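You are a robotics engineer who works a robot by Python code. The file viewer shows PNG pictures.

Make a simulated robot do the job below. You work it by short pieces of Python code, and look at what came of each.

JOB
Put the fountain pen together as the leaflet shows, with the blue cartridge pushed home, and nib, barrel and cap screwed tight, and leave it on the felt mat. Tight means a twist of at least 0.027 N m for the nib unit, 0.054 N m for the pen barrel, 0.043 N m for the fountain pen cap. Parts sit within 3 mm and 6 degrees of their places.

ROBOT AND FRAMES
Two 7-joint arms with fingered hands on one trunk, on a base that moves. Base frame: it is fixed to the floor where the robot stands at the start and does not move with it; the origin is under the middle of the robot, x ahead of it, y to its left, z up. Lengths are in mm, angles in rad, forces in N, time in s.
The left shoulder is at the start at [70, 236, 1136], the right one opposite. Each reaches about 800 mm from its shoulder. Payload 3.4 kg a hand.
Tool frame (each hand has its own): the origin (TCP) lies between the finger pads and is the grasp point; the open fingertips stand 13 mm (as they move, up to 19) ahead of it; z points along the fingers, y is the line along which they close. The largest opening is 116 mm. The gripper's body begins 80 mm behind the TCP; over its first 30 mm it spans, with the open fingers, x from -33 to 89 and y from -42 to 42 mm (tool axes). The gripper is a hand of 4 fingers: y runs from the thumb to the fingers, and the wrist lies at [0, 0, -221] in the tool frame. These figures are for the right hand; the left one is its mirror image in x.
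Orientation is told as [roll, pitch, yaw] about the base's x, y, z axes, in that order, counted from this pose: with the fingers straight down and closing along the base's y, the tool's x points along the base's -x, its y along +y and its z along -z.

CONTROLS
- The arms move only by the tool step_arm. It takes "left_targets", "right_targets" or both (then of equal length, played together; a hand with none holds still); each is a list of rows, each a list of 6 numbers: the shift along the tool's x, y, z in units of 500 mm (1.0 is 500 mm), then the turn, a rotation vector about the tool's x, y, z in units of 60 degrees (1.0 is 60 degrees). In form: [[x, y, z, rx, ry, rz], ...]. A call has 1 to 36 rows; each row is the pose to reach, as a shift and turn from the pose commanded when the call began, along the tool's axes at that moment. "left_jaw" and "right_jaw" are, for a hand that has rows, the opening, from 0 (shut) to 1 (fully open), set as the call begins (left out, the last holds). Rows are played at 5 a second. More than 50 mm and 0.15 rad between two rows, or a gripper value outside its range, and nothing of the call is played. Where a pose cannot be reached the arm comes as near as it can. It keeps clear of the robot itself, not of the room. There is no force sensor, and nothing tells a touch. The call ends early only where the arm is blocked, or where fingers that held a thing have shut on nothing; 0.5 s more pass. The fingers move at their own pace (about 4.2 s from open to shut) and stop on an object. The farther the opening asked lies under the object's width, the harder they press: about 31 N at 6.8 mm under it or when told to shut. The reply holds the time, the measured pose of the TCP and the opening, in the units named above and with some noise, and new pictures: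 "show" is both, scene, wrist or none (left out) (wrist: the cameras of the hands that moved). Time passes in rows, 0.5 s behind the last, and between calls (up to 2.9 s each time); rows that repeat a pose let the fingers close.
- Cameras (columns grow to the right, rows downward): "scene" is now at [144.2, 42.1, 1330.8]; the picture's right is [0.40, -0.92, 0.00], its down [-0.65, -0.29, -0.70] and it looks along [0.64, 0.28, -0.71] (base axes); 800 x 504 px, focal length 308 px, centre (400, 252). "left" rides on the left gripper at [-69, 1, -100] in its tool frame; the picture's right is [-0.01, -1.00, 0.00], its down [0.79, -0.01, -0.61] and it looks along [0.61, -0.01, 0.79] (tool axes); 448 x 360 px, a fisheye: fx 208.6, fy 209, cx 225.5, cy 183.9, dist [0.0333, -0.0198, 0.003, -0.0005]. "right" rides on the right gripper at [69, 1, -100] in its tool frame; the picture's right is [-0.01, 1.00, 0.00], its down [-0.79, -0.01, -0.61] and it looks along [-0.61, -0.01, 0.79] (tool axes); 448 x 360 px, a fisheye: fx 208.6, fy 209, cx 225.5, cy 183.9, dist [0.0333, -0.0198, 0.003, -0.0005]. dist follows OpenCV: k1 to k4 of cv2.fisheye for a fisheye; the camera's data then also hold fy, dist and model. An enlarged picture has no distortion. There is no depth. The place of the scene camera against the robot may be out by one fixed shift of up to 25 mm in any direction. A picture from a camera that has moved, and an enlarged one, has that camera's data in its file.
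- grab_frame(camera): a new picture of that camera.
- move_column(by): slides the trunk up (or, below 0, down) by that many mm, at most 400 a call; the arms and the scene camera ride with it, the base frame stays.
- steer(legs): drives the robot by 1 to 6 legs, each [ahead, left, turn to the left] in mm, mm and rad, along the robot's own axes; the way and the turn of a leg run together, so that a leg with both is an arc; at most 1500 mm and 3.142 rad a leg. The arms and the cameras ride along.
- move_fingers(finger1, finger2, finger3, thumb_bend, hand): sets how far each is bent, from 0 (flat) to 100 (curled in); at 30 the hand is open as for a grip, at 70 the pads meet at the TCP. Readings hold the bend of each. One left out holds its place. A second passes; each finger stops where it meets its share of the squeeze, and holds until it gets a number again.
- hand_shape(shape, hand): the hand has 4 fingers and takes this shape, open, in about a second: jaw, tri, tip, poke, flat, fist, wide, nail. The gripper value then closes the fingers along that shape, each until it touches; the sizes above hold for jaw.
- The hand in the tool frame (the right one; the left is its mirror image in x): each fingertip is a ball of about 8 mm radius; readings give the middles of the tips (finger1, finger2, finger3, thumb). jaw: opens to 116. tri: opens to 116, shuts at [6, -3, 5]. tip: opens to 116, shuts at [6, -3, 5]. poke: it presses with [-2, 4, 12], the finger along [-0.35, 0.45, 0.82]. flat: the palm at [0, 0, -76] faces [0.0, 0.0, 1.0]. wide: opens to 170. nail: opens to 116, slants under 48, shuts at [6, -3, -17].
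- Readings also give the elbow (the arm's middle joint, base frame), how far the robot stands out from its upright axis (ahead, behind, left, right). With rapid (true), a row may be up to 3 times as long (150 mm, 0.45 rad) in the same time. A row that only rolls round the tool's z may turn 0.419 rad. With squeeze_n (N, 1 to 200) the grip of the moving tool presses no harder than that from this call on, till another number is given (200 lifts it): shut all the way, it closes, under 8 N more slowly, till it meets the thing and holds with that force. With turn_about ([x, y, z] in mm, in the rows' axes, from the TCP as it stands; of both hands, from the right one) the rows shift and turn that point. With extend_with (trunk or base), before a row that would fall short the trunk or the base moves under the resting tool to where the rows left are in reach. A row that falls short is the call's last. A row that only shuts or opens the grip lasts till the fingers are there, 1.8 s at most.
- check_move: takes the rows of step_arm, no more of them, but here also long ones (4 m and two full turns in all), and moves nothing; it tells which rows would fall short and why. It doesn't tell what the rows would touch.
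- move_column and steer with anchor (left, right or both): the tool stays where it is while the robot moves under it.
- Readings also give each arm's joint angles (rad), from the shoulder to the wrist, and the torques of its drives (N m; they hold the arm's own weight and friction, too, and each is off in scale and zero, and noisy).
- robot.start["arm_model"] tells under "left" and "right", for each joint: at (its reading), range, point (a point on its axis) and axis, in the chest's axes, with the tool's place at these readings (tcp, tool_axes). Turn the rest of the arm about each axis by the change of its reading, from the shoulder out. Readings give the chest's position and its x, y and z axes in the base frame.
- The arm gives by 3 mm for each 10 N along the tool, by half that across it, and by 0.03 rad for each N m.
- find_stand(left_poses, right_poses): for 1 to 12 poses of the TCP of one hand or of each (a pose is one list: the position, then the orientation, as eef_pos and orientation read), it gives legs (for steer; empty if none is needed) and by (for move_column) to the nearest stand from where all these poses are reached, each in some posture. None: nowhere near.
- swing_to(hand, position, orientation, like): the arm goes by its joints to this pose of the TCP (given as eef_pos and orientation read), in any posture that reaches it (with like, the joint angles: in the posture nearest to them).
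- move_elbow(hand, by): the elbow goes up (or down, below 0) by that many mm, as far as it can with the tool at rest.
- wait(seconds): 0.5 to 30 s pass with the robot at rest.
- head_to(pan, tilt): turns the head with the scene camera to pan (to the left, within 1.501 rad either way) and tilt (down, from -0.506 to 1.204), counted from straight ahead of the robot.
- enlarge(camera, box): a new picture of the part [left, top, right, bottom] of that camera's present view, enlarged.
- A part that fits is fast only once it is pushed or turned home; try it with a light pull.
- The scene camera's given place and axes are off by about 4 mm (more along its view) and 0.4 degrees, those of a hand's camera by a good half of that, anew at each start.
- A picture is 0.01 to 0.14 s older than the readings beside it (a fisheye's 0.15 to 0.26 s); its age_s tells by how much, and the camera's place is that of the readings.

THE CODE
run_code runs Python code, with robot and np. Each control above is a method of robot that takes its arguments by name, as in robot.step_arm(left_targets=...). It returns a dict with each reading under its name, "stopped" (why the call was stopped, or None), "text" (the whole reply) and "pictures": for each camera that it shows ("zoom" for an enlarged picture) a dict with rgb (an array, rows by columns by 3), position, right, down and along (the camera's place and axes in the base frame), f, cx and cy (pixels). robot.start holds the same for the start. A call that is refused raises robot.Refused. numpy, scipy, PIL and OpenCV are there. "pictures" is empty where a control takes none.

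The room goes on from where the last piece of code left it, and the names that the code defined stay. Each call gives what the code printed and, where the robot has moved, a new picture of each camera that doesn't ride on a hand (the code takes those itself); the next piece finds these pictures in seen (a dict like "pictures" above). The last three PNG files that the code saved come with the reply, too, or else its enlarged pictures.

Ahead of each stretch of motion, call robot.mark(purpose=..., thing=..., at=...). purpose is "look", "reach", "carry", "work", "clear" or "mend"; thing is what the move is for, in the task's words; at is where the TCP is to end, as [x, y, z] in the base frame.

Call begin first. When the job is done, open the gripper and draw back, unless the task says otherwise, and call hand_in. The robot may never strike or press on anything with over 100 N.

Request:
begin()

```text
The code runs in /workdir/runs/start0.
clock: 0.0
left_eef_pos: [382.7, 388.1, 1056.5]
left_orientation: [0.002, 0.001, 0.003]
left_finger_gap: 115.8
left_shape: jaw
left_bend: [30.0, 30.0, 30.0, 30.0]
left_fingertips: [[-19.1, 66.3, 4.6], [19.4, 66.1, 5.1], [18.7, -65.9, 4.9], [-19.1, -67.2, 5.3]]
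left_joint angles: [-0.002, 1.906, 0.274, 1.946, 1.983, -1.684, 2.018]
left_joint torques: [7.78, 7.93, 7.27, -1.68, -0.1, 0.07, -0.06]
left_elbow: [96.9, 491.5, 1231.2]
right_eef_pos: [499.4, -6.4, 1110.6]
right_orientation: [-0.001, 0.003, 0.0]
right_finger_gap: 115.6
right_shape: jaw
right_bend: [30.0, 30.0, 30.0, 30.0]
right_fingertips: [[18.6, 65.9, 4.9], [-18.3, 66.1, 5.2], [-19.4, -66.3, 4.5], [18.8, -65.7, 5.1]]
right_joint angles: [2.192, 0.094, -1.883, 1.094, -0.918, 1.66, 2.499]
right_joint torques: [12.43, 3.4, 4.51, -4.04, -0.1, 0.1, 0.06]
right_elbow: [300.4, -234.7, 1287.8]
trunk travel left (down, up): [-643.0, 297.0]
robot x, y, heading: [1.4, -0.4, -0.001]
stands out: [550.0, 263.0, 566.0, 306.0]
chest position: [2.6, 2.7, 1136.7]
chest axes: [[1.0, 0.0, -0.0024], [0.0, 1.0, -0.0015], [0.0024, 0.0015, 1.0]]
head pan, tilt: [0.415, 0.792]
at 0 s; pictures: scene
```

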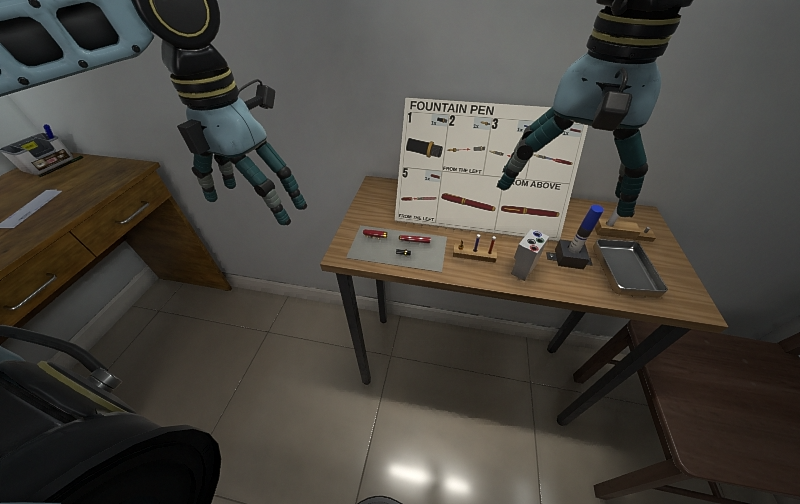

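```python
print(robot.start.keys())
print(robot.start['arm_model'])
for k,v in robot.start['pictures']['scene'].items():
    if k!='rgb': print(k,v)
from PIL import Image
def save(r,name,key=None):
    p=r['pictures']; key=key or list(p)[0]
    Image.fromarray(p[key]['rgb']).save(name); return p[key]
z1=save(robot.enlarge(camera='scene',box=[390,90,590,240]),'a.png')
z2=save(robot.enlarge(camera='scene',box=[340,205,460,285]),'b.png')
z3=save(robot.enlarge(camera='scene',box=[440,195,680,305]),'c.png')
print({k:v for k,v in z1.items() if k!='rgb'}, z1['rgb'].shape)
```

```text
dict_keys(['stopped', 'text', 'clock', 'left_eef_pos', 'left_orientation', 'left_finger_gap', 'left_shape', 'left_bend', 'left_fingertips', 'left_joint angles', 'left_joint torques', 'left_elbow', 'right_eef_pos', 'right_orientation', 'right_finger_gap', 'right_shape', 'right_bend', 'right_fingertips', 'right_joint angles', 'right_joint torques', 'right_elbow', 'trunk travel left (down, up)', 'robot x, y, heading', 'stands out', 'chest position', 'chest axes', 'head pan, tilt', 'pictures', 'arm_model'])
{'left': {'at': [-0.00192, 1.90607, 0.27349, 1.94604, 1.98287, -1.68477, 2.0183], 'range': [[-1.15192, 2.96706], [-0.40143, 2.56563], [-2.56563, 2.56563], [0.03491, 2.51327], [-2.86234, 2.86234], [-2.00713, 2.00713], [-3.00197, 3.00197]], 'point': [[67.2, 167.5, 0.5], [67.2, 234.4, 0.6], [67.2, 311.8, 27.7], [94.8, 490.0, 98.3], [191.9, 472.5, 121.1], [376.8, 384.0, 145.2], [377.0, 384.1, 90.2]], 'axis': [[0.0, -1.0, -0.0015], [1.0, 0.0, 0.0004], [0.0001, -0.9438, -0.3305], [0.2705, 0.3182, -0.9086], [-0.8958, 0.429, -0.1164], [-0.4316, -0.9021, -0.0037], [-0.004, -0.0021, 1.0]], 'slides': [False, False, False, False, False, False, False], 'tcp': [377.7, 384.5, -76.3], 'tool_axes': [[-1.0, -0.0012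, -0.004], [-0.0012, 1.0, 0.0021], [0.004, 0.0021, -1.0]]}, 'right': {'at': [2.19144, 0.0946, -1.88373, 1.09345, -0.91874, 1.66033, 2.50001], 'range': [[-1.15192, 2.96706], [-0.40143, 2.56563], [-2.56563, 2.56563], [0.03491, 2.51327], [-2.86234, 2.86234], [-2.00713, 2.00713], [-3.00197, 3.00197]], 'point': [[67.2, -170.9, 0.0], [67.2, -237.8, -0.1], [133.6, -245.6, 47.6], [295.6, -236.7, 153.1], [370.7, -174.1, 179.5], [493.7, -9.4, 198.6], [493.9, -9.4, 143.6]], 'axis': [[0.0, -1.0, -0.0015], [0.5835, 0.0012, -0.8121], [0.8085, -0.0953, 0.5808], [-0.5315, 0.3054, 0.7901], [0.5958, 0.7978, 0.0925], [-0.8011, 0.5985, -0.0023], [0.0037, 0.0011, -1.0]], 'slides': [False, False, False, False, False, False, False], 'tcp': [494.5, -9.2, -22.9], 'tool_axes': [[-1.0, 0.0001, -0.0037], [0.0001, 1.0, 0.0011], [0.0037, 0.0011, -1.0]]}}
position [ 144.2   42.1 1330.8]
right [ 4.034e-01 -9.150e-01  4.000e-04]
down [-0.6531 -0.2882 -0.7003]
along [ 0.6409  0.2823 -0.7139]
f 308.2
cx 400.0
cy 252.0
age_s 0.033
{'position': array([ 144.2,   42.1, 1330.8]), 'right': array([ 4.034e-01, -9.150e-01,  4.000e-04]), 'down': array([-0.6531, -0.2882, -0.7003]), 'along': array([ 0.6409,  0.2823, -0.7139]), 'f': 1035.5, 'cx': 97.6, 'cy': 544.3, 'age_s': 0.033} (504, 800, 3)
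at 0 s; pictures: a.png, b.png, c.png
```

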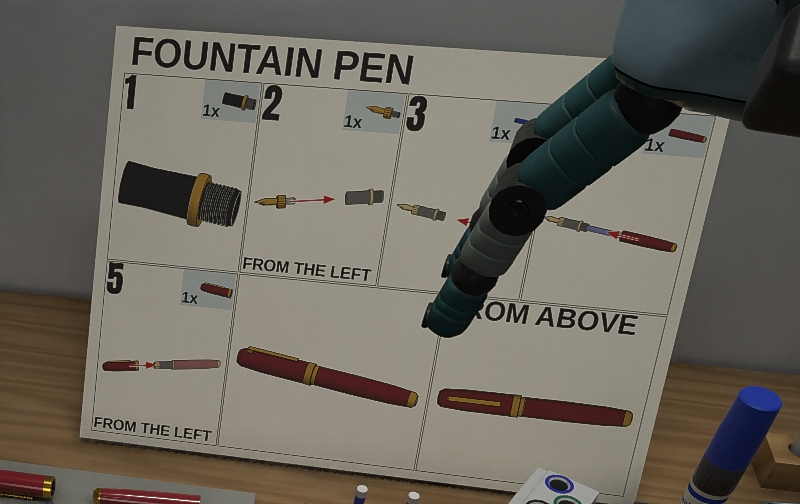

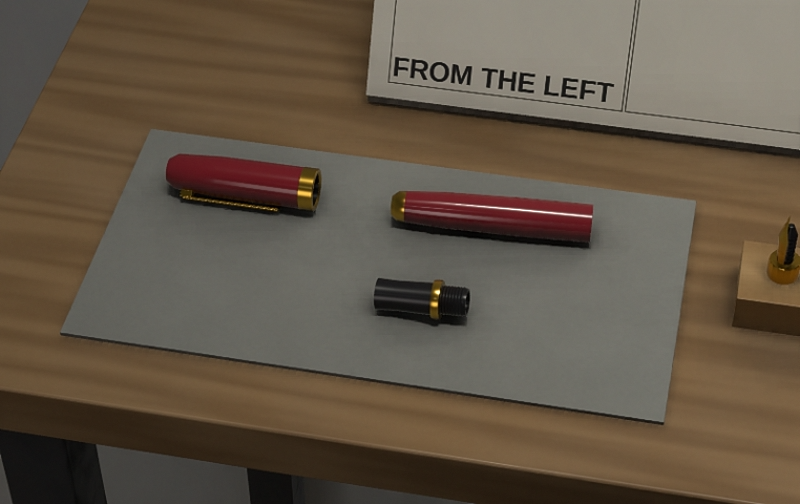

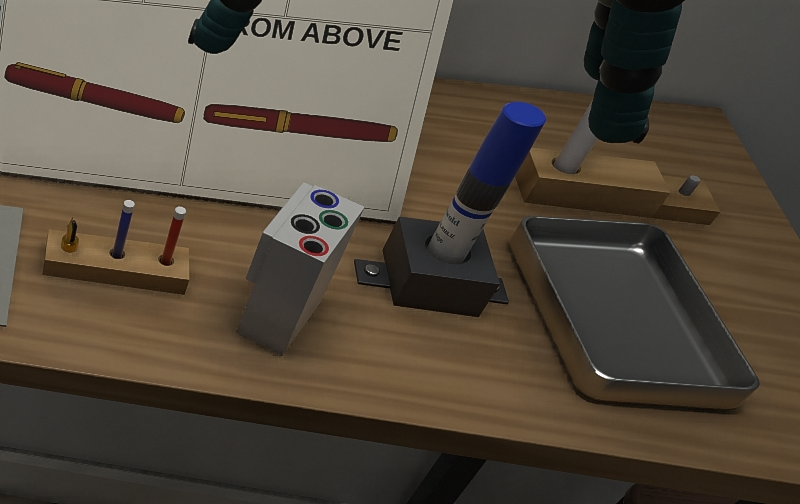

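```python
z4=save(robot.enlarge(camera='scene',box=[445,225,505,268]),'a.png')
r=robot.grab_frame(camera='right'); gr=save(r,'b.png')
r=robot.grab_frame(camera='left'); gl=save(r,'c.png')
for g in (z4,gr,gl): print({k:v for k,v in g.items() if k!='rgb'})
```

```text
{'position': array([ 144.2,   42.1, 1330.8]), 'right': array([ 4.034e-01, -9.150e-01,  4.000e-04]), 'down': array([-0.6531, -0.2882, -0.7003]), 'along': array([ 0.6409,  0.2823, -0.7139]), 'f': 3612.4, 'cx': -479.1, 'cy': 316.5, 'age_s': 0.033}
{'position': array([ 432.1,   -4.3, 1211.1]), 'right': array([ 0.0086,  1.    , -0.0026]), 'down': array([ 0.7969, -0.0053,  0.6041]), 'along': array([ 0.6041, -0.0073, -0.7969]), 'f': 208.6, 'cx': 225.5, 'cy': 183.9, 'fy': 209.0, 'dist': array([ 0.0333, -0.0198,  0.003 , -0.0005]), 'model': 'fisheye', 'age_s': 0.231}
{'position': array([ 452.7,  387.1, 1156.9]), 'right': array([ 0.0102, -0.9999,  0.0014]), 'down': array([-0.7945, -0.0073,  0.6071]), 'along': array([-0.6071, -0.0074, -0.7946]), 'f': 208.6, 'cx': 225.5, 'cy': 183.9, 'fy': 209.0, 'dist': array([ 0.0333, -0.0198,  0.003 , -0.0005]), 'model': 'fisheye', 'age_s': 0.173}
at 0 s; pictures: a.png, b.png, c.png
```

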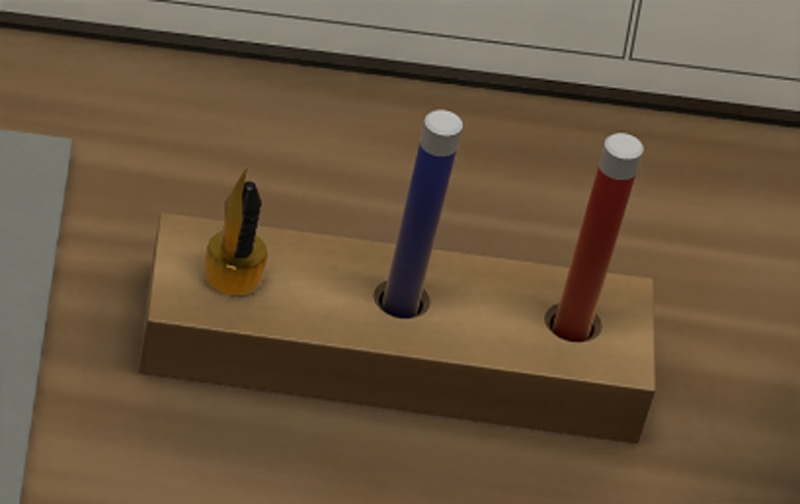

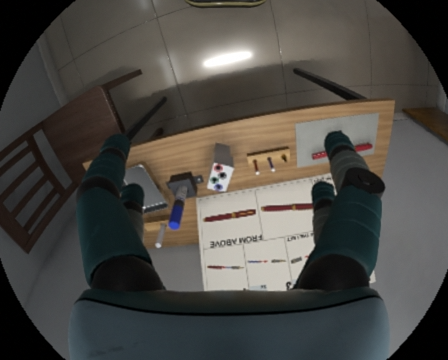

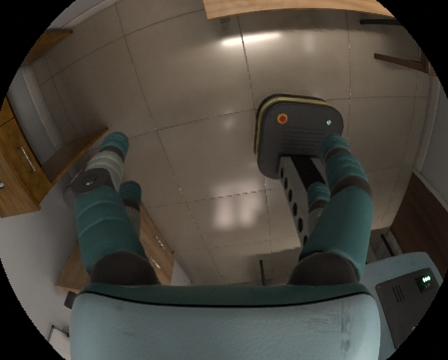

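```python
def enl(cam,box,name=None,rot=False):
    r=robot.enlarge(camera=cam,box=[int(round(b)) for b in box]); p=r['pictures']['zoom']
    if name:
        im=Image.fromarray(p['rgb'])
        if rot: im=im.rotate(180)
        im.save(name)
    return p
y1=enl('right',[195,230,325,300],'a.png',True)
y2=enl('right',[285,105,385,175],'b.png')
y3=enl('right',[240,138,300,182],'c.png')
for g in (y1,y2,y3): print({k:v for k,v in g.items() if k!='rgb'},g['rgb'].shape)
```

```text
{'position': array([ 432.1,   -4.3, 1211.1]), 'right': array([ 0.0086,  1.    , -0.0026]), 'down': array([ 0.7969, -0.0053,  0.6041]), 'along': array([ 0.6041, -0.0073, -0.7969]), 'f': 607.4, 'cx': 98.6, 'cy': -48.1, 'age_s': 0.231} (448, 448, 3)
{'position': array([ 432.1,   -4.3, 1211.1]), 'right': array([ 0.0086,  1.    , -0.0026]), 'down': array([ 0.7969, -0.0053,  0.6041]), 'along': array([ 0.6041, -0.0073, -0.7969]), 'f': 632.2, 'cx': -185.2, 'cy': 393.9, 'age_s': 0.231} (448, 448, 3)
{'position': array([ 432.1,   -4.3, 1211.1]), 'right': array([ 0.0086,  1.    , -0.0026]), 'down': array([ 0.7969, -0.0053,  0.6041]), 'along': array([ 0.6041, -0.0073, -0.7969]), 'f': 1454.0, 'cx': -101.4, 'cy': 399.4, 'age_s': 0.231} (448, 448, 3)
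at 0 s; pictures: a.png, b.png, c.png
```

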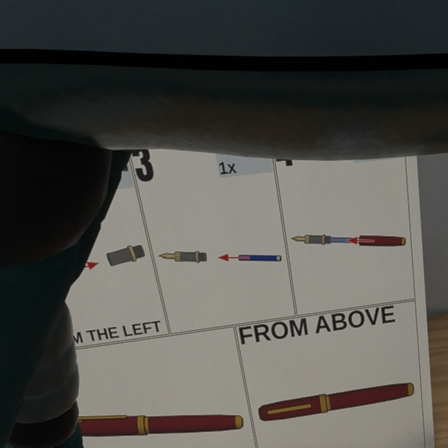

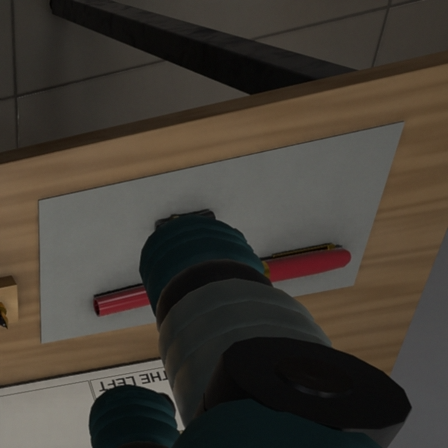

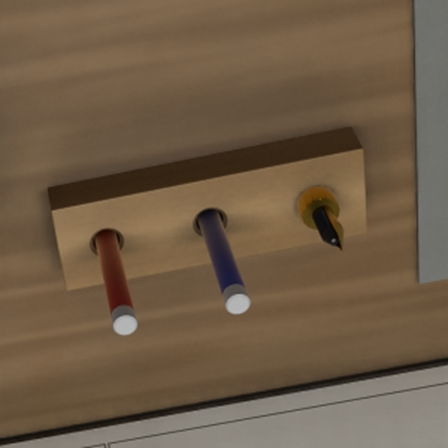

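```python
np.set_printoptions(precision=2,suppress=True,linewidth=160)
import cv2
def ray(p,u,v):
    if p.get('model')=='fisheye':
        K=np.array([[p['f'],0,p['cx']],[0,p['fy'],p['cy']],[0,0,1]])
        x,y=cv2.fisheye.undistortPoints(np.array([[[u,v]]],float),K,np.array(p['dist']))[0,0]
    else:
        x=(u-p['cx'])/p['f']; y=(v-p['cy'])/p['f']
    d=np.array(p['along'])+x*np.array(p['right'])+y*np.array(p['down'])
    return np.array(p['position'],float), d/np.linalg.norm(d)
def tri(*obs):
    A=np.zeros((3,3));b=np.zeros(3);rs=[ray(*o) for o in obs]
    for o,d in rs:
        M=np.eye(3)-np.outer(d,d);A+=M;b+=M@o
    X=np.linalg.solve(A,b)
    return X,[round(float(np.linalg.norm(np.cross(X-o,d))),2) for o,d in rs]
def onz(p,u,v,z):
    o,d=ray(p,u,v); return o+d*(z-o[2])/d[2]
def proj(p,X):
    d=np.array(X,float)-p['position']; c=np.array([d@p['right'],d@p['down'],d@p['along']])
    if p.get('model')=='fisheye':
        K=np.array([[p['f'],0,p['cx']],[0,p['fy'],p['cy']],[0,0,1]])
        return cv2.fisheye.distortPoints(np.array([[c[:2]/c[2]]]),K,np.array(p['dist']))[0,0]
    return np.array([p['cx']+p['f']*c[0]/c[2],p['cy']+p['f']*c[1]/c[2]])
print('mat near-left',tri((z2,61,333),(y2,404,122)))
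print('mat near-right',tri((z2,664,421),(y2,39,200)))
print('mat far-right',tri((z2,696,201),(y2,42,343)))
print('blue top',tri((z4,443,123),(y3,238,303)))
print('red top',tri((z4,623,146),(y3,125,324)))
print('nib tip',tri((z4,246,168),(y3,342,250)))
print('rack near-left top',tri((z4,148,320),(y3,362,149)))
print('rack near-right top',tri((z4,654,388),(y3,53,209)))
print('rack far-right top',tri((z4,653,279),(y3,67,290)))
print('rack near-left bottom',tri((z4,140,373),(y3,352,127)))
a=enl('scene',[400,110,492,175],'a.png')
b=enl('right',[238,250,285,272],'b.png',True)
c=enl('scene',[395,170,500,230],'c.png')
```

```text
mat near-left (array([534.54, 345.81, 817.21]), [4.34, 4.34])
mat near-right (array([572.8 , 132.07, 831.91]), [1.76, 1.76])
mat far-right (array([671.88, 152.91, 840.21]), [2.75, 2.75])
blue top (array([638.24,  81.36, 900.6 ]), [1.76, 1.76])
red top (array([641.49,  51.7 , 904.29]), [0.99, 0.99])
nib tip (array([636.11, 113.  , 879.07]), [2.18, 2.18])
rack near-left top (array([622.03, 123.33, 848.56]), [2.08, 2.08])
rack near-right top (array([632.85,  35.5 , 859.63]), [0.15, 0.15])
rack far-right top (array([658.32,  41.01, 861.5 ]), [0.13, 0.13])
rack near-left bottom (array([621.86, 123.43, 834.91]), [1.57, 1.57])
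at 0 s; pictures: a.png, b.png, c.png
```

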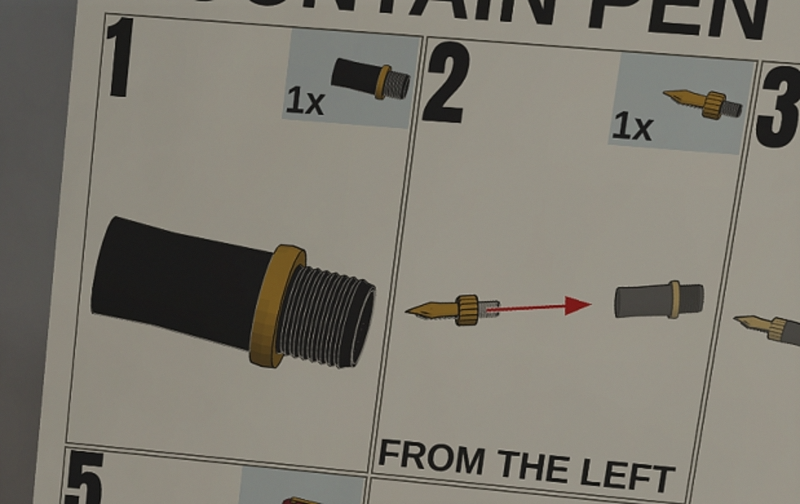

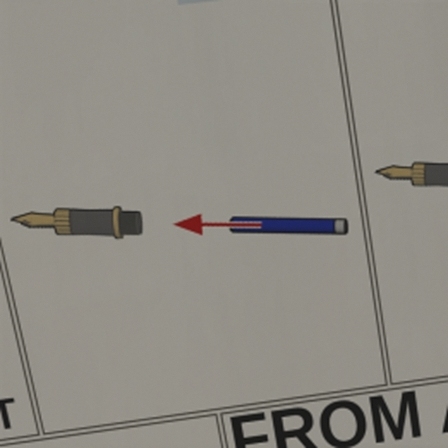

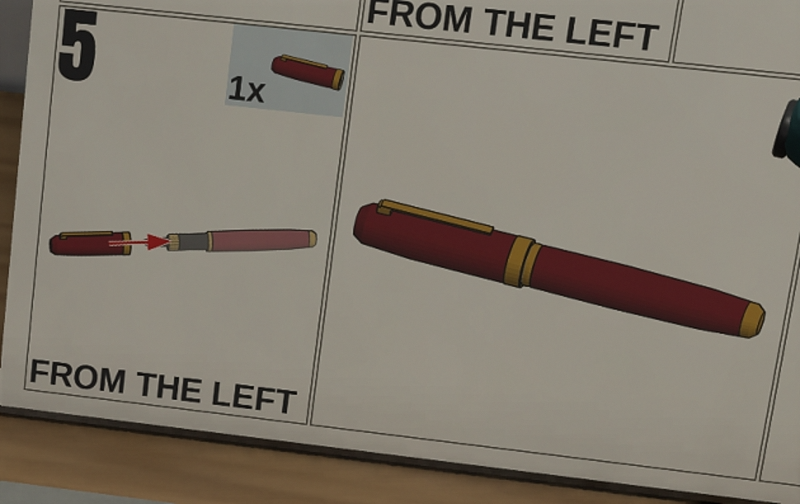

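```python
hL=enl('scene',[180,130,320,235],'a.png')
hR=enl('scene',[485,110,655,225],'b.png')
hW=enl('left',[60,110,180,290],'c.png')
st=robot.start
print(st['text'])
```

```text
clock: 0.0
left_eef_pos: [382.7, 388.1, 1056.5]
left_orientation: [0.002, 0.001, 0.003]
left_finger_gap: 115.8
left_shape: jaw
left_bend: [30.0, 30.0, 30.0, 30.0]
left_fingertips: [[-19.1, 66.3, 4.6], [19.4, 66.1, 5.1], [18.7, -65.9, 4.9], [-19.1, -67.2, 5.3]]
left_joint angles: [-0.002, 1.906, 0.274, 1.946, 1.983, -1.684, 2.018]
left_joint torques: [7.78, 7.93, 7.27, -1.68, -0.1, 0.07, -0.06]
left_elbow: [96.9, 491.5, 1231.2]
right_eef_pos: [499.4, -6.4, 1110.6]
right_orientation: [-0.001, 0.003, 0.0]
right_finger_gap: 115.6
right_shape: jaw
right_bend: [30.0, 30.0, 30.0, 30.0]
right_fingertips: [[18.6, 65.9, 4.9], [-18.3, 66.1, 5.2], [-19.4, -66.3, 4.5], [18.8, -65.7, 5.1]]
right_joint angles: [2.192, 0.094, -1.883, 1.094, -0.918, 1.66, 2.499]
right_joint torques: [12.43, 3.4, 4.51, -4.04, -0.1, 0.1, 0.06]
right_elbow: [300.4, -234.7, 1287.8]
trunk travel left (down, up): [-643.0, 297.0]
robot x, y, heading: [1.4, -0.4, -0.001]
stands out: [550.0, 263.0, 566.0, 306.0]
chest position: [2.6, 2.7, 1136.7]
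chest axes: [[1.0, 0.0, -0.0024], [0.0, 1.0, -0.0015], [0.0024, 0.0015, 1.0]]
head pan, tilt: [0.415, 0.792]
at 0 s; pictures: a.png, b.png, c.png
```

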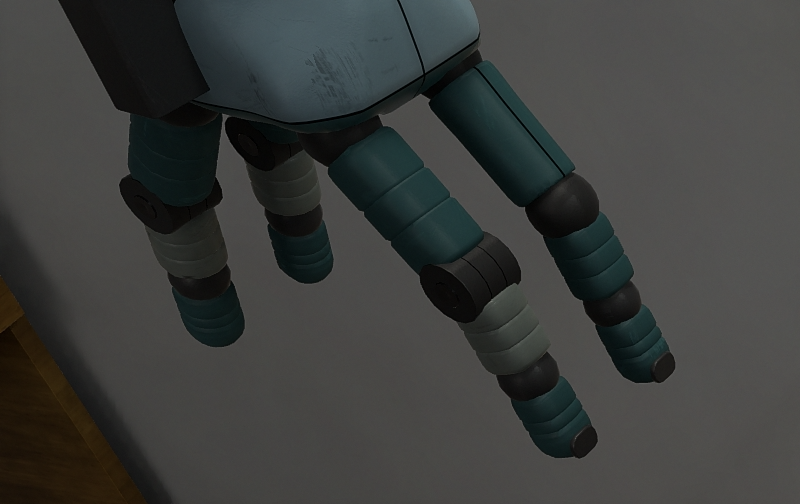

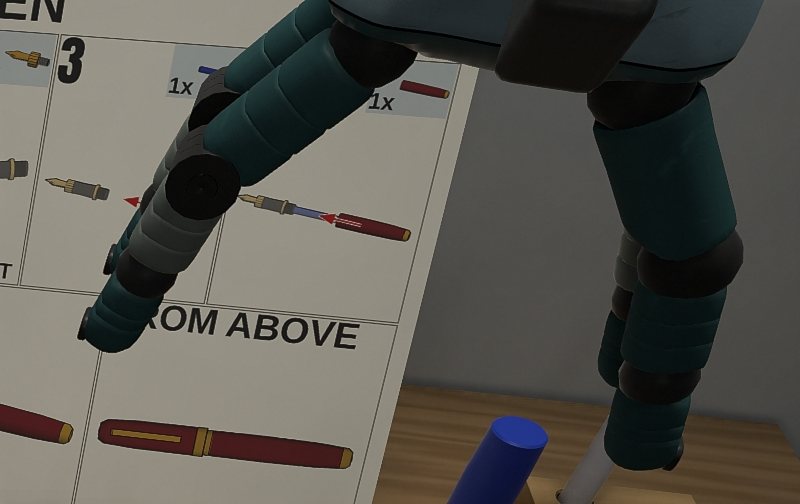

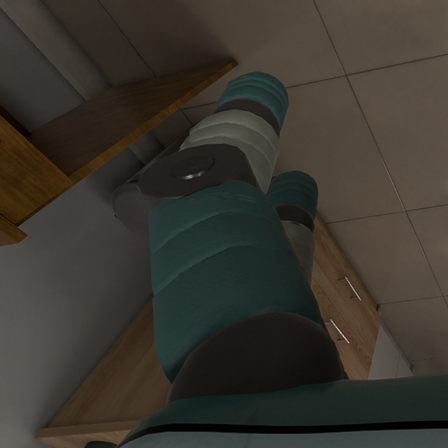

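```python
from scipy.spatial.transform import Rotation as Rot
from scipy.optimize import least_squares
R0=np.diag([-1.,1,-1])
def o2R(o): return Rot.from_euler('xyz',o).as_matrix()@R0
def R2o(R): return Rot.from_matrix(R@R0.T).as_euler('xyz')
def pose(r,h): return np.array(r[h+'_eef_pos'],float), o2R(r[h+'_orientation'])
def tips(r,h):
    p,R=pose(r,h); return p+np.array(r[h+'_fingertips'])@R.T
for h,p in (('left',hL),('right',hR)):
    for t in tips(st,h): print(h,t,proj(p,t), 8*p['f']/((t-p['position'])@p['along']))
for t in tips(st,'left'): print(proj(hW,t),8*hW['f']/((t-hW['position'])@hW['along']))
```

```text
left [ 401.6   454.47 1052.01] [277.47 303.16] 24.63603218736813
left [ 363.1   454.15 1051.55] [182.87 370.95] 25.956176908111335
left [ 364.19  322.15 1051.49] [528.82 484.07] 28.21571251760473
left [ 402.    320.97 1051.05] [615.55 409.45] 26.676162097577546
right [ 480.79   59.5  1105.69] [ 79.24 384.3 ] 28.33630251308641
right [ 517.68   59.69 1105.28] [103.11 318.86] 26.658614155878
right [ 518.79  -72.7  1106.11] [594.67 423.39] 29.357396175784153
right [ 480.58  -72.11 1105.62] [597.48 508.13] 31.40217720088014
[252.11  98.55] 26.493550246637795
[290.77 195.08] 21.922546544785913
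[652.02 195.18] 21.86489372151843
[691.34  99.81] 26.14598180855182
at 0 s; pictures: none, as the robot has not moved
```

```python
def corr(p,sh,rv=(0,0,0)):
    q=dict(p); Rr=Rot.from_rotvec(rv).as_matrix()
    q['position']=np.array(p['position'])+sh
    for k in ('right','down','along'): q[k]=Rr@np.array(p[k])
    return q
tl=tips(st,'left');tr=tips(st,'right')
known=[(hL,tl[0],(305,257)),(hL,tl[1],(216,319)),(hL,tl[2],(563,427)),(hL,tl[3],(641,354)),(hR,tr[0],(113,323)),(hR,tr[2],(630,357)),(hR,tr[3],(641,437))]
pairs={'m1':((z2,61,333),(y2,404,122)),'m2':((z2,664,421),(y2,39,200)),'m3':((z2,696,201),(y2,42,343)),
'blue':((z4,443,123),(y3,238,303)),'red':((z4,623,146),(y3,125,324)),'nibtip':((z4,246,168),(y3,342,250)),
'r1':((z4,148,320),(y3,362,149)),'r2':((z4,654,388),(y3,53,209)),'r3':((z4,653,279),(y3,67,290)),'r4':((z4,161,213),(y3,367,231)),'rb':((z4,140,373),(y3,352,127)),'rb2':((z4,639,441),(y3,48,188))}
def res(x,ret=False):
    sh=x[:3];rv=x[3:6];sh2=x[6:9];rv2=x[9:12];out=[];P={}
    for p,X,uv in known:
        o,d=ray(corr(p,sh,rv),*uv); out+=list(np.cross(X-o,d)/1.0)
    for k,(a,b) in pairs.items():
        A=(corr(a[0],sh,rv),)+a[1:];B=(corr(b[0],sh2,rv2),)+b[1:]
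        X,_=tri(A,B);P[k]=X
        o,d=ray(*A); out+=list(np.cross(X-o,d)/0.3)
    out+=[(P['m1'][2]-P['m2'][2])/1.5,(P['m3'][2]-P['m2'][2])/1.5,(P['blue'][2]-P['red'][2])/.7,(P['r1'][2]-P['r2'][2])/.7,(P['r3'][2]-P['r2'][2])/.7]
    out+=list(sh/15)+list(rv/0.005)+list(sh2/2)+list(rv2/0.004)
    return P if ret else np.array(out)
s=least_squares(res,np.zeros(12),x_scale=[1,1,1,.001,.001,.001]*2)
print(s.x[:3],s.x[3:6]*57.3,s.x[6:9],s.x[9:]*57.3,s.cost)
P=res(s.x,True)
for k in P: print(k,P[k])
SH=s.x[:3].copy();RV=s.x[3:6].copy()
```

```text
[-13.66   1.98 -13.58] [ 0.38 -0.01  0.05] [ 0.26 -2.31  2.45] [-0.05  0.03 -0.  ] 12.903251837207492
m1 [541.59 369.54 783.29]
m2 [590.89 145.89 783.4 ]
m3 [706.82 171.27 784.99]
blue [675.89  92.71 844.26]
red [683.88  59.36 843.59]
nibtip [668.7  127.32 825.65]
r1 [649.8  137.88 795.5 ]
r2 [670.07  40.43 797.03]
r3 [702.46  46.97 795.48]
r4 [678.55 144.14 797.9 ]
rb [649.21 137.85 780.93]
rb2 [671.54  40.14 780.26]
at 0 s; pictures: none, as the robot has not moved
```

```python
def senl(box,name=None): return corr(enl('scene',box,name),SH,RV)
c1=senl([358,224,394,246],'a.png')
c2=senl([394,227,436,251],'b.png')
c3=senl([391,244,417,260],'c.png')
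c4=senl([450,234,472,256],'d.png')
import os
os.utime('a.png');os.utime('b.png');os.utime('c.png')
```

```text
at 0 s; pictures: a.png, b.png, c.png
```

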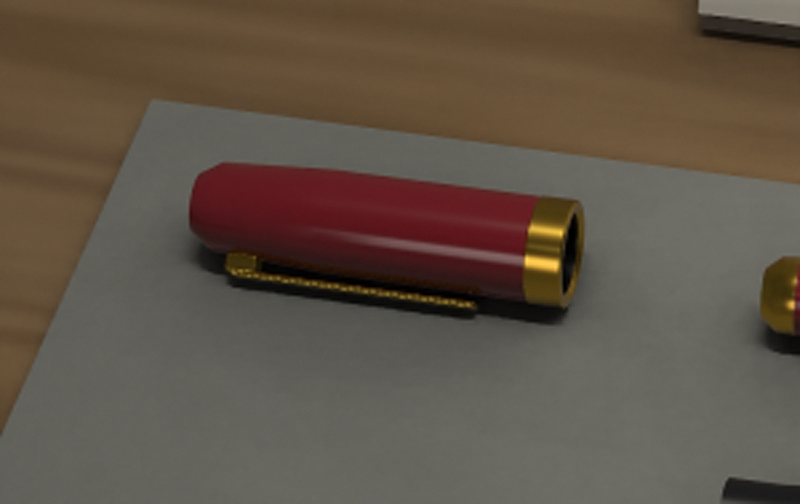

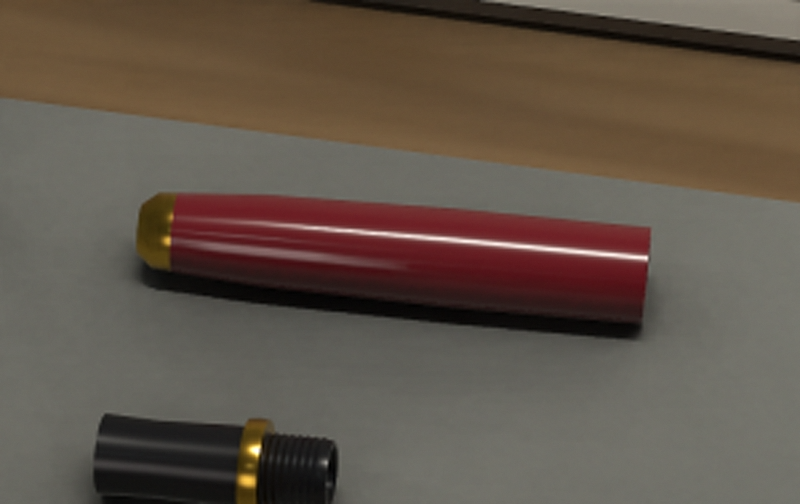

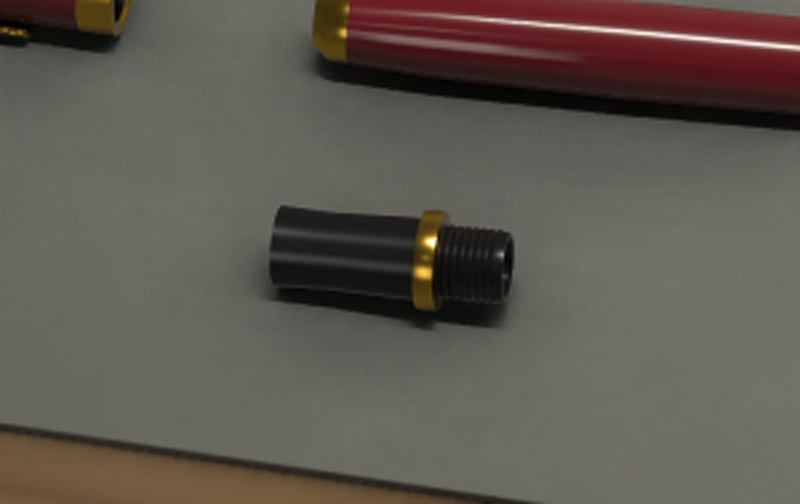

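```python
def scale(p,X): return ((np.array(X)-p['position'])@p['along'])/p['f']
ZM=783.5
a=onz(c1,192,206,ZM+9);b=onz(c1,573,254,ZM+9);print('cap',a,b,np.linalg.norm(a-b),'dia',108*scale(c1,b),np.degrees(np.arctan2(*(b-a)[1::-1])))
a=onz(c2,137,228,ZM+8);b=onz(c2,647,276,ZM+8);print('barrel',a,b,np.linalg.norm(a-b),'dia',97*scale(c2,b),76*scale(c2,a),np.degrees(np.arctan2(*(b-a)[1::-1])))
a=onz(c3,277,245,ZM+7);b=onz(c3,508,266,ZM+8);c=onz(c3,420,259,ZM+8);d=onz(c3,441,261,ZM+8);print('sec',a,b,np.linalg.norm(a-b),np.linalg.norm(a-c),np.linalg.norm(a-d),'dia',np.array([80,100,76])*scale(c3,b),np.degrees(np.arctan2(*(b-a)[1::-1])))
print('nib collar',61*scale(z4,P['nibtip']),'cart',37*scale(z4,P['blue']))
sc=corr(st['pictures']['scene'],SH,RV)
for n,uv in dict(tl=(321,265),tr=(728,325),fl=(365,177),fr=(657,207),leafL=(395,221),leafR=(560,240)).items(): print(n,onz(sc,*uv,781))
print('mat far-left',onz(c1,152,100,ZM))
z1c=corr(z1,SH,RV);z3c=corr(z3,SH,RV)
grc=corr(gr,s.x[6:9],s.x[9:12])
print('4pen top',tri((z3c,318,221),(grc,219.5,177)))
print('marker top',tri((z3c,524,115),(grc,174,223)))
print('leaf top left',tri((z1c,117,27),(grc,376,281)))
Image.fromarray(c4['rgb']).save('a.png')
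print(robot.find_stand.__doc__)
print([m for m in dir(robot) if not m.startswith('_')])
```

```text
cap [630.38 371.55 792.5 ] [644.37 310.78 792.5 ] 62.359368097207806 dia 17.071875767353394 -77.03505750924667
barrel [649.12 280.38 791.5 ] [670.67 203.24 791.5 ] 80.09183122567993 dia 15.070461942934102 11.936714658136601 -74.38978705719457
sec [602.46 265.51 790.5 ] [611.31 231.65 791.5 ] 35.01270571925437 21.833331013879185 24.990608538203333 dia [11.94 14.93 11.35] -75.35178939976174
nib collar 12.172250380468773 cart 7.194175988101683
tl [499.8  413.55 781.  ]
tr [ 686.24 -412.74  781.  ]
fl [878.49 501.03 781.  ]
fr [1067.71 -334.72  781.  ]
leafL [715.86 320.81 781.  ]
leafR [813.84 -93.43 781.  ]
mat far-left [659.6  396.01 783.5 ]
4pen top (array([671.07, -22.16, 875.44]), [0.43, 0.43])
marker top (array([ 737.44, -113.45,  938.96]), [0.54, 0.54])
leaf top left (array([ 847.16,  347.32, 1051.14]), [0.44, 0.44])
None
['Refused', 'start']
at 0 s; pictures: a.png
```

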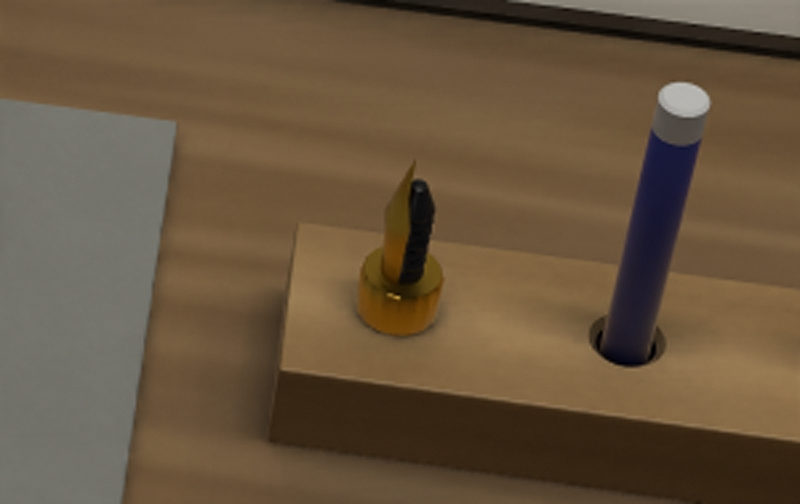

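```python
robot.mark(purpose='reach',thing='nib unit',at=[669,127,830])
r=robot.hand_shape(shape='tip',hand='right')
print(r['text'])
hR2=senl([485,90,675,235],'a.png')
g=save(robot.grab_frame(camera='right'),'b.png')
```

```text
clock: 0.9
left_eef_pos: [382.2, 388.4, 1056.6]
left_orientation: [0.0, 0.003, 0.003]
left_finger_gap: 115.8
left_shape: jaw
left_bend: [30.0, 30.0, 30.0, 30.0]
left_fingertips: [[-19.1, 66.3, 4.6], [19.4, 66.1, 5.1], [18.7, -65.9, 4.9], [-19.1, -67.2, 5.3]]
left_joint angles: [0.0, 1.904, 0.272, 1.946, 1.983, -1.688, 2.018]
left_joint torques: [7.54, 8.38, 7.45, -1.68, -0.08, 0.07, -0.05]
left_elbow: [96.9, 491.5, 1231.2]
right_eef_pos: [499.7, -6.0, 1110.5]
right_orientation: [-0.003, 0.003, 0.0]
right_finger_gap: 115.6
right_shape: tip
right_bend: [30.0, 30.0, 30.0, 30.0]
right_fingertips: [[18.6, 65.9, 4.9], [-18.3, 66.1, 5.2], [-19.4, -66.3, 4.5], [18.8, -65.7, 5.1]]
right_joint angles: [2.19, 0.091, -1.883, 1.087, -0.918, 1.663, 2.498]
right_joint torques: [12.4, 3.32, 4.82, -3.96, -0.11, 0.01, 0.02]
right_elbow: [298.3, -234.4, 1289.5]
trunk travel left (down, up): [-643.0, 297.0]
robot x, y, heading: [1.4, -0.4, -0.001]
stands out: [550.0, 263.0, 566.0, 305.0]
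chest position: [2.6, 2.8, 1136.7]
chest axes: [[1.0, 0.0, -0.0025], [0.0, 1.0, -0.0016], [0.0025, 0.0016, 1.0]]
head pan, tilt: [0.415, 0.792]
at 1 s; pictures: scene, a.png, b.png
```

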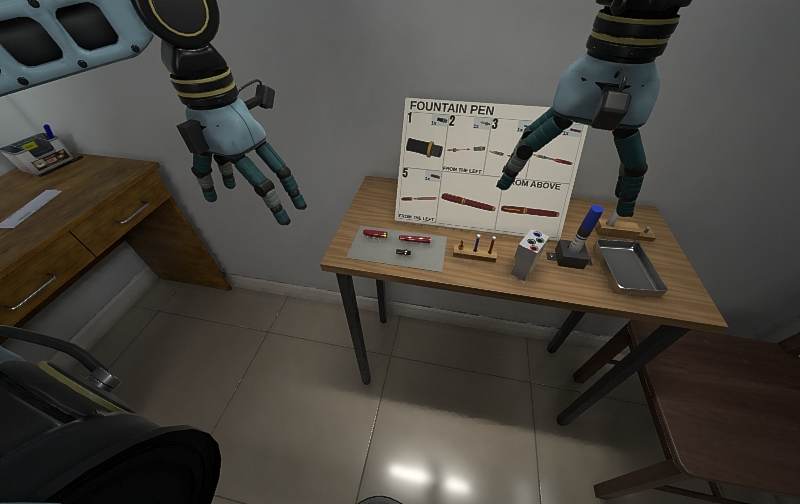

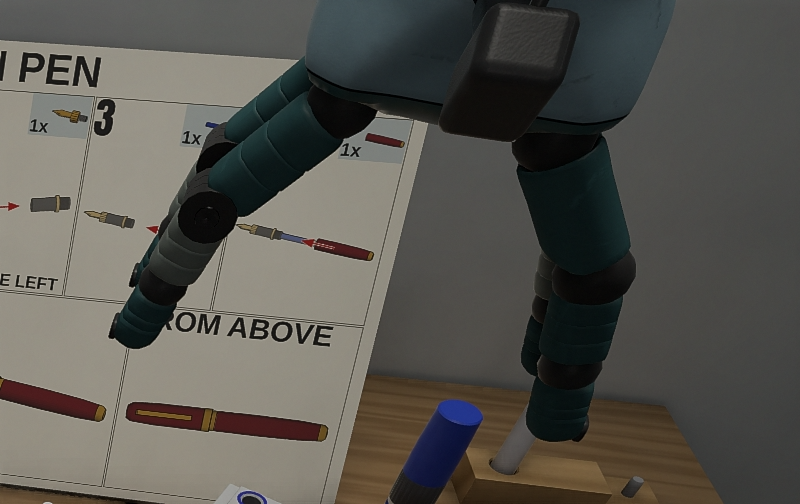

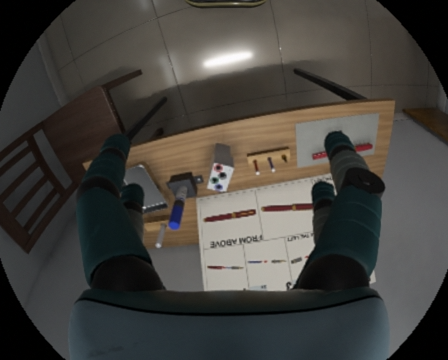

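```python
AM=st['arm_model']
def fk(h,q,full=False):
    m=AM[h];T=np.eye(4);pts=[];axs=[]
    for i in range(7):
        a=np.array(m['axis'][i]);a=a/np.linalg.norm(a);p=np.array(m['point'][i])
        pts.append(T[:3,:3]@p+T[:3,3]);axs.append(T[:3,:3]@a)
        Ri=Rot.from_rotvec(a*(q[i]-m['at'][i])).as_matrix()
        Ti=np.eye(4);Ti[:3,:3]=Ri;Ti[:3,3]=p-Ri@p;T=T@Ti
    p=T[:3,:3]@np.array(m['tcp'])+T[:3,3];R=T[:3,:3]@np.array(m['tool_axes']).T
    return (p,R,np.array(pts),np.array(axs)) if full else (p,R)
def chest(r): return np.array(r['chest position']),np.array(r['chest axes']).T
cp,cR=chest(st)
for h in ('left','right'):
    p,R=fk(h,st[h+'_joint angles']);print(cp+cR@p,st[h+'_eef_pos'])
def ik(h,p,R,q0,it=60,null=0.0):
    q=np.array(q0,float);rg=np.array(AM[h]['range']);mid=rg.mean(1);half=(rg[:,1]-rg[:,0])/2
    for k in range(it):
        pp,RR,pts,axs=fk(h,q,True)
        e=np.r_[(p-pp)/300,Rot.from_matrix(R@RR.T).as_rotvec()]
        if np.linalg.norm(e)<1e-4 and null==0: break
        J=np.vstack([np.cross(axs,pp-pts).T/300,axs.T])
        Jp=J.T@np.linalg.inv(J@J.T+1e-3*np.eye(6))
        dq=Jp@e
        if null and k<it-10: dq+=(np.eye(7)-Jp@J)@(-null*((q-mid)/half)**5/half)
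        n=np.abs(dq).max(); dq*=min(1,0.3/n) if n>0 else 1
        q=np.clip(q+dq,rg[:,0],rg[:,1])
    return q,np.linalg.norm(e)
TH=np.radians(12.7);U=np.array([np.cos(TH),np.sin(TH),0]);V=np.array([-np.sin(TH),np.cos(TH),0]);Z=np.array([0,0,1.])
TF=np.array([U,V,Z]).T
def W(u,v,z): return TF@np.array([u,v,z],float)
def T_(X): return TF.T@np.array(X)
def frame(z,x):
    z=np.array(z,float);z/=np.linalg.norm(z);x=np.array(x,float);x=x-z*(x@z);x/=np.linalg.norm(x);return np.array([x,np.cross(z,x),z]).T
def path(h,q,p1,R1,n=15,null=0.1):
    p0,R0_=fk(h,q);rv=Rot.from_matrix(R1@R0_.T).as_rotvec();worst=0
    for t in np.linspace(0,1,n+1)[1:]:
        q,e=ik(h,p0+t*(p1-p0),Rot.from_rotvec(t*rv).as_matrix()@R0_,q,it=16,null=null);worst=max(worst,e)
    return q,worst
for stand in ([230,40,1137],):
    c=np.array(stand)
    print('stand',stand)
    q=st['left_joint angles']
    for n,p,R in [('pick sec cam +v',[647,108,795],frame([0,0,-1],[0,-1,0])),
                  ('front up, pointing right',[600,40,900],frame([0,-1,0],[0,0,-1])),
                  ('front up, pointing fwd-right',[600,40,900],frame([.5,-1,0],[0,0,-1])),
                  ('half',[600,40,900],frame([.5,-1,0],[1,0,0])),
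                  ('rear up',[600,40,900],frame([.5,-1,0],[0,0,1]))]:
        q,e=path('left',q,np.array(p)-c,R);print(n,q,round(e,4),'elbow',fk('left',q,True)[2][3]+c)
    q=st['right_joint angles']
    for n,p,R in [('nib',[680,-23,808],frame([0,0,-1],[-1,0,0])),
                  ('work',[600,40,920],frame([0,0,-1],[-1,0,0])),
                  ('work hi',[600,40,1020],frame([0,0,-1],[-1,0,0])),
                  ('horiz',[600,40,900],frame([0,1,0],[-1,0,0]))]:
        q,e=path('right',q,np.array(p)-c,R);print(n,q,round(e,4),'elbow',fk('right',q,True)[2][3]+c)
```

```text
[ 380.32  386.94 1059.04] [382.7, 388.1, 1056.5]
[ 496.64   -5.95 1112.85] [499.4, -6.4, 1110.6]
stand [230, 40, 1137]
pick sec cam +v [-0.78  2.57  0.21  2.13  2.86  0.08  3.  ] 0.7779 elbow [ 479.8   418.19 1284.64]
front up, pointing right [-1.15  2.57  0.38  1.92  1.18  1.09  1.67] 0.3307 elbow [ 522.73  414.35 1209.63]
front up, pointing fwd-right [-1.15  2.57  0.35  2.24  1.82  1.21  1.06] 0.3971 elbow [ 522.44  415.06 1209.15]
half [-1.15  2.57  0.35  2.24  1.82  1.21 -0.51] 0.397 elbow [ 522.44  415.06 1209.15]
rear up [-1.15  2.57  0.35  2.24  1.82  1.21 -2.08] 0.3965 elbow [ 522.44  415.06 1209.15]
nib [ 1.74  0.34 -2.11  1.65 -1.43  1.08  2.79] 0.0 elbow [ 561.46 -267.16 1168.4 ]
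work [ 2.07  0.23 -2.02  1.89 -1.17  1.14  3.  ] 0.0341 elbow [ 541.44 -235.83 1257.47]
work hi [ 2.29  0.26 -1.95  1.83 -0.91  1.29  2.9 ] 0.0 elbow [ 507.5  -242.72 1308.35]
horiz [ 0.66  0.95 -1.29  1.89 -0.27  0.66  1.12] 0.0 elbow [ 415.99 -403.7   998.58]
at 1 s; pictures: none, as the robot has not moved
```

```python
def margin(h,q):
    rg=np.array(AM[h]['range']);return np.minimum(q-rg[:,0],rg[:,1]-q).min()
for stand in ([200,40,1137],[230,40,1137],[200,80,1137]):
    c=np.array(stand)
    print('stand',stand)
    q=st['left_joint angles']
    for n,p,R in [('pick sec cam -v',[647,108,795],frame([0,0,-1],[0,1,0])),
                  ('lift',[620,80,900],frame([0,0,-1],[0,1,0])),
                  ('cam up, pointing right',[600,40,900],frame([0,-1,0],[0,0,-1])),
                  ('cam up, pointing fwd-right',[600,40,900],frame([.5,-1,0],[0,0,-1])),
                  ('half cam rear',[600,40,900],frame([.5,-1,0],[1,0,0])),
                  ('cam down',[600,40,900],frame([.5,-1,0],[0,0,1]))]:
        q,e=path('left',q,np.array(p)-c,R);print(n,q,round(e,4),'elbow',fk('left',q,True)[2][3]+c)
```

```text
stand [200, 40, 1137]
pick sec cam -v [-1.15  2.57  0.89  1.74  1.77 -0.95  1.24] 0.4885 elbow [ 495.02  404.49 1220.14]
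lift [-1.15  2.57  1.15  1.84  1.83 -1.22  1.32] 0.3027 elbow [ 494.37  401.3  1226.63]
cam up, pointing right [-1.15  2.08  1.2   2.06  2.86 -0.51 -0.86] 1.4222 elbow [ 414.25  500.26 1192.37]
cam up, pointing fwd-right [-1.15  2.57  0.37  2.15  1.81  1.17  1.15] 1.5085 elbow [ 492.68  414.47 1209.55]
half cam rear [-1.15  2.57  0.37  2.15  1.81  1.17 -0.42] 0.3882 elbow [ 492.68  414.47 1209.55]
cam down [-1.15  2.57  0.37  2.15  1.81  1.17 -1.99] 0.3877 elbow [ 492.68  414.47 1209.55]
stand [230, 40, 1137]
pick sec cam -v [-1.15  2.57  0.89  1.85  1.7  -0.94  1.35] 0.4314 elbow [ 525.02  404.52 1220.1 ]
lift [-1.15  2.57  1.16  1.95  1.8  -1.22  1.41] 0.2528 elbow [ 524.32  401.18 1226.95]
cam up, pointing right [-1.15  2.04  1.16  2.15  2.86 -0.47 -0.92] 1.4238 elbow [ 435.6   506.77 1187.49]
cam up, pointing fwd-right [-1.15  2.57  0.35  2.24  1.82  1.21  1.06] 1.0442 elbow [ 522.44  415.06 1209.15]
half cam rear [-1.15  2.57  0.35  2.24  1.82  1.21 -0.51] 0.397 elbow [ 522.44  415.06 1209.15]
cam down [-1.15  2.57  0.35  2.24  1.82  1.21 -2.08] 0.3965 elbow [ 522.44  415.06 1209.15]
stand [200, 80, 1137]
pick sec cam -v [-1.15  2.57  0.95  1.72  1.76 -0.97  1.31] 0.6395 elbow [ 494.98  443.68 1221.52]
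lift [-1.15  2.57  1.19  1.79  1.84 -1.23  1.38] 0.481 elbow [ 494.16  440.91 1227.73]
cam up, pointing right [-1.15  2.    1.53  2.5   2.86 -0.15 -1.13] 2.0938 elbow [ 394.83  551.44 1193.81]
cam up, pointing fwd-right [-1.15  2.57  0.48  2.16  1.92  1.15  1.06] 0.6563 elbow [ 493.56  452.09 1211.36]
half cam rear [-1.15  2.57  0.48  2.16  1.92  1.15 -0.51] 0.5399 elbow [ 493.56  452.09 1211.36]
cam down [-1.15  2.57  0.48  2.16  1.92  1.15 -2.08] 0.5394 elbow [ 493.56  452.09 1211.36]
at 1 s; pictures: none, as the robot has not moved
```

```python
for stand in ([200,40,1137],[230,40,1137],[230,0,1137],[260,20,1200]):
    c=np.array(stand)
    print('stand',stand)
    q,e=ik('left',np.array([647,108,850])-c,frame([0,0,-1],[0,1,0]),[1.2,0.6,1.5,1.7,1.4,-1.2,0.5],null=0.1)
    print(q,e)
    for n,p,R in [('pick sec cam -v',[647,108,795],frame([0,0,-1],[0,1,0])),
                  ('lift',[620,80,900],frame([0,0,-1],[0,1,0])),
                  ('cam up, pointing right',[600,40,900],frame([0,-1,0],[0,0,-1])),
                  ('cam up, pointing fwd-right',[600,40,900],frame([.5,-1,0],[0,0,-1])),
                  ('half cam rear',[600,40,900],frame([.5,-1,0],[1,0,0])),
                  ('cam down',[600,40,900],frame([.5,-1,0],[0,0,1]))]:
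        q,e=path('left',q,np.array(p)-c,R);print(n,q,round(e,4),'elbow',fk('left',q,True)[2][3]+c)
```

```text
stand [200, 40, 1137]
[ 0.74  0.25 -0.79  1.72  0.75 -2.01  0.94] 0.04658029735021353
pick sec cam -v [ 1.06  0.47 -1.34  1.66  1.13 -1.6   1.14] 0.0 elbow [ 495.33  372.51 1019.4 ]
lift [ 1.47  0.46 -1.51  1.81  1.49 -1.6   1.35] 0.0 elbow [ 524.2   369.38 1113.73]
cam up, pointing right [ 0.36  0.75 -0.82  1.78  2.41 -0.85 -0.11] 0.0 elbow [361.33 446.   944.39]
cam up, pointing fwd-right [-0.1   0.68 -0.57  2.11  1.98 -0.36  0.1 ] 0.0 elbow [268.82 435.29 914.55]
half cam rear [-0.23  0.47 -0.38  2.11  1.71 -0.57 -1.34] 0.0 elbow [235.79 388.19 889.2 ]
cam down [-0.27  0.37 -0.32  2.11  1.63 -0.67 -2.89] 0.0 elbow [224.67 365.67 881.67]
stand [230, 40, 1137]
[ 0.57  0.15 -0.66  1.86  0.55 -2.01  0.86] 0.2305047743396232
pick sec cam -v [ 0.94  0.49 -1.24  1.79  1.03 -1.69  1.18] 0.0 elbow [508.16 378.65 995.23]
lift [ 1.43  0.48 -1.49  1.93  1.47 -1.63  1.43] 0.0 elbow [ 550.61  376.52 1106.08]
cam up, pointing right [ 0.29  0.82 -0.83  1.89  2.44 -0.79 -0.14] 0.0 elbow [374.75 460.66 950.7 ]
cam up, pointing fwd-right [-0.2   0.73 -0.56  2.2   2.01 -0.31  0.03] 0.0 elbow [278.51 445.39 923.  ]
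half cam rear [-0.34  0.5  -0.38  2.2   1.71 -0.54 -1.38] 0.0 elbow [240.64 396.81 897.9 ]
cam down [-0.38  0.4  -0.31  2.2   1.64 -0.64 -2.93] 0.0 elbow [227.45 372.44 890.29]
stand [230, 0, 1137]
[ 0.79  0.51 -0.91  1.92  0.98 -1.95  1.07] 6.896927200886022e-16
pick sec cam -v [ 1.09  0.65 -1.41  1.86  1.17 -1.55  1.18] 0.0 elbow [ 507.48  378.54 1034.44]
lift [ 1.47  0.63 -1.53  2.01  1.5  -1.59  1.38] 0.0 elbow [ 534.11  372.54 1116.88]
cam up, pointing right [ 0.32  0.96 -0.87  1.89  2.62 -0.84 -0.27] 0.0 elbow [370.61 446.4  978.53]
cam up, pointing fwd-right [-0.33  0.77 -0.39  2.2   2.18 -0.42 -0.1 ] 0.0 elbow [257.63 418.14 936.82]
half cam rear [-0.44  0.46 -0.19  2.2   1.79 -0.7  -1.44] 0.0 elbow [217.57 350.52 901.35]
cam down [-0.47  0.3  -0.11  2.2   1.68 -0.85 -2.98] 0.0 elbow [205.55 312.82 890.44]
stand [260, 20, 1200]
[ 0.07 -0.34 -0.28  1.94 -0.35 -2.01  0.14] 0.09123245226345873
pick sec cam -v [ 0.17  0.09 -0.53  1.83  0.17 -1.93  0.58] 0.0128 elbow [398.19 264.35 935.08]
lift [ 0.78  0.45 -1.06  2.05  0.97 -1.93  1.3 ] 0.0163 elbow [ 518.52  352.24 1028.95]
cam up, pointing right [-0.04  0.65 -0.54  1.79  2.21 -1.01 -0.19] 0.0 elbow [343.43 408.88 973.64]
cam up, pointing fwd-right [-0.49  0.46 -0.32  2.06  1.99 -0.64 -0.23] 0.0 elbow [234.   368.61 968.42]
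half cam rear [-0.54  0.28 -0.2   2.06  1.8  -0.81 -1.71] 0.0 elbow [214.77 324.62 959.63]
cam down [-0.58  0.01 -0.06  2.06  1.6  -1.05 -3.  ] 0.2424 elbow [201.76 255.14 955.85]
at 1 s; pictures: none, as the robot has not moved
```

```python
D=W(225,40,0)[:2]-np.array([1.4,-0.4]);th=TH
A=np.array([[np.sin(th)/th,-(1-np.cos(th))/th],[(1-np.cos(th))/th,np.sin(th)/th]])
al=np.linalg.solve(A,D);print(al)
robot.mark(purpose='reach',thing='pen parts on the felt mat',at=list(W(724,34,1110)))
r=robot.steer(legs=[[float(al[0]),float(al[1]),float(th)]])
print(r['stopped'],r['robot x, y, heading'])
sc1=r['pictures']['scene']
r=robot.head_to(pan=0.0,tilt=1.0)
print(r['text']);cur=r
print({k:v for k,v in r['pictures']['scene'].items() if k!='rgb'})
```

```text
[218.29  65.33]
None [206.1, 87.6, 0.229]
clock: 4.7
left_eef_pos: [493.5, 550.5, 1057.4]
left_orientation: [-0.001, 0.002, 0.226]
left_finger_gap: 115.8
left_shape: jaw
left_bend: [30.0, 30.0, 30.0, 30.0]
left_fingertips: [[-19.1, 66.3, 4.6], [19.4, 66.1, 5.1], [18.7, -65.9, 4.9], [-19.1, -67.2, 5.3]]
left_joint angles: [-0.003, 1.908, 0.274, 1.946, 1.984, -1.684, 2.018]
left_joint torques: [7.5, 8.04, 7.35, -1.74, -0.1, 0.07, -0.06]
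left_elbow: [188.3, 588.0, 1230.2]
right_eef_pos: [695.4, 193.6, 1110.8]
right_orientation: [-0.004, 0.002, 0.226]
right_finger_gap: 115.6
right_shape: tip
right_bend: [30.0, 30.0, 30.0, 30.0]
right_fingertips: [[18.6, 65.9, 4.9], [-18.3, 66.1, 5.2], [-19.4, -66.3, 4.5], [18.8, -65.7, 5.1]]
right_joint angles: [2.19, 0.091, -1.883, 1.087, -0.918, 1.663, 2.498]
right_joint torques: [12.21, 3.31, 4.82, -4.25, -0.05, 0.1, 0.04]
right_elbow: [550.2, -71.0, 1289.8]
trunk travel left (down, up): [-643.0, 297.0]
robot x, y, heading: [206.1, 87.6, 0.229]
stands out: [550.0, 263.0, 566.0, 306.0]
chest position: [208.7, 90.7, 1135.8]
chest axes: [[0.9749, 0.2224, -0.0024], [-0.2224, 0.9749, -0.0015], [0.0021, 0.002, 1.0]]
head pan, tilt: [0.0, 1.0]
{'position': array([ 339. ,  120.5, 1311.8]), 'right': array([ 0.22, -0.97,  0.  ]), 'down': array([-0.82, -0.19, -0.54]), 'along': array([ 0.52,  0.12, -0.84]), 'f': 308.2, 'cx': 400.0, 'cy': 252.0, 'age_s': 0.04}
at 5 s; pictures: scene
```

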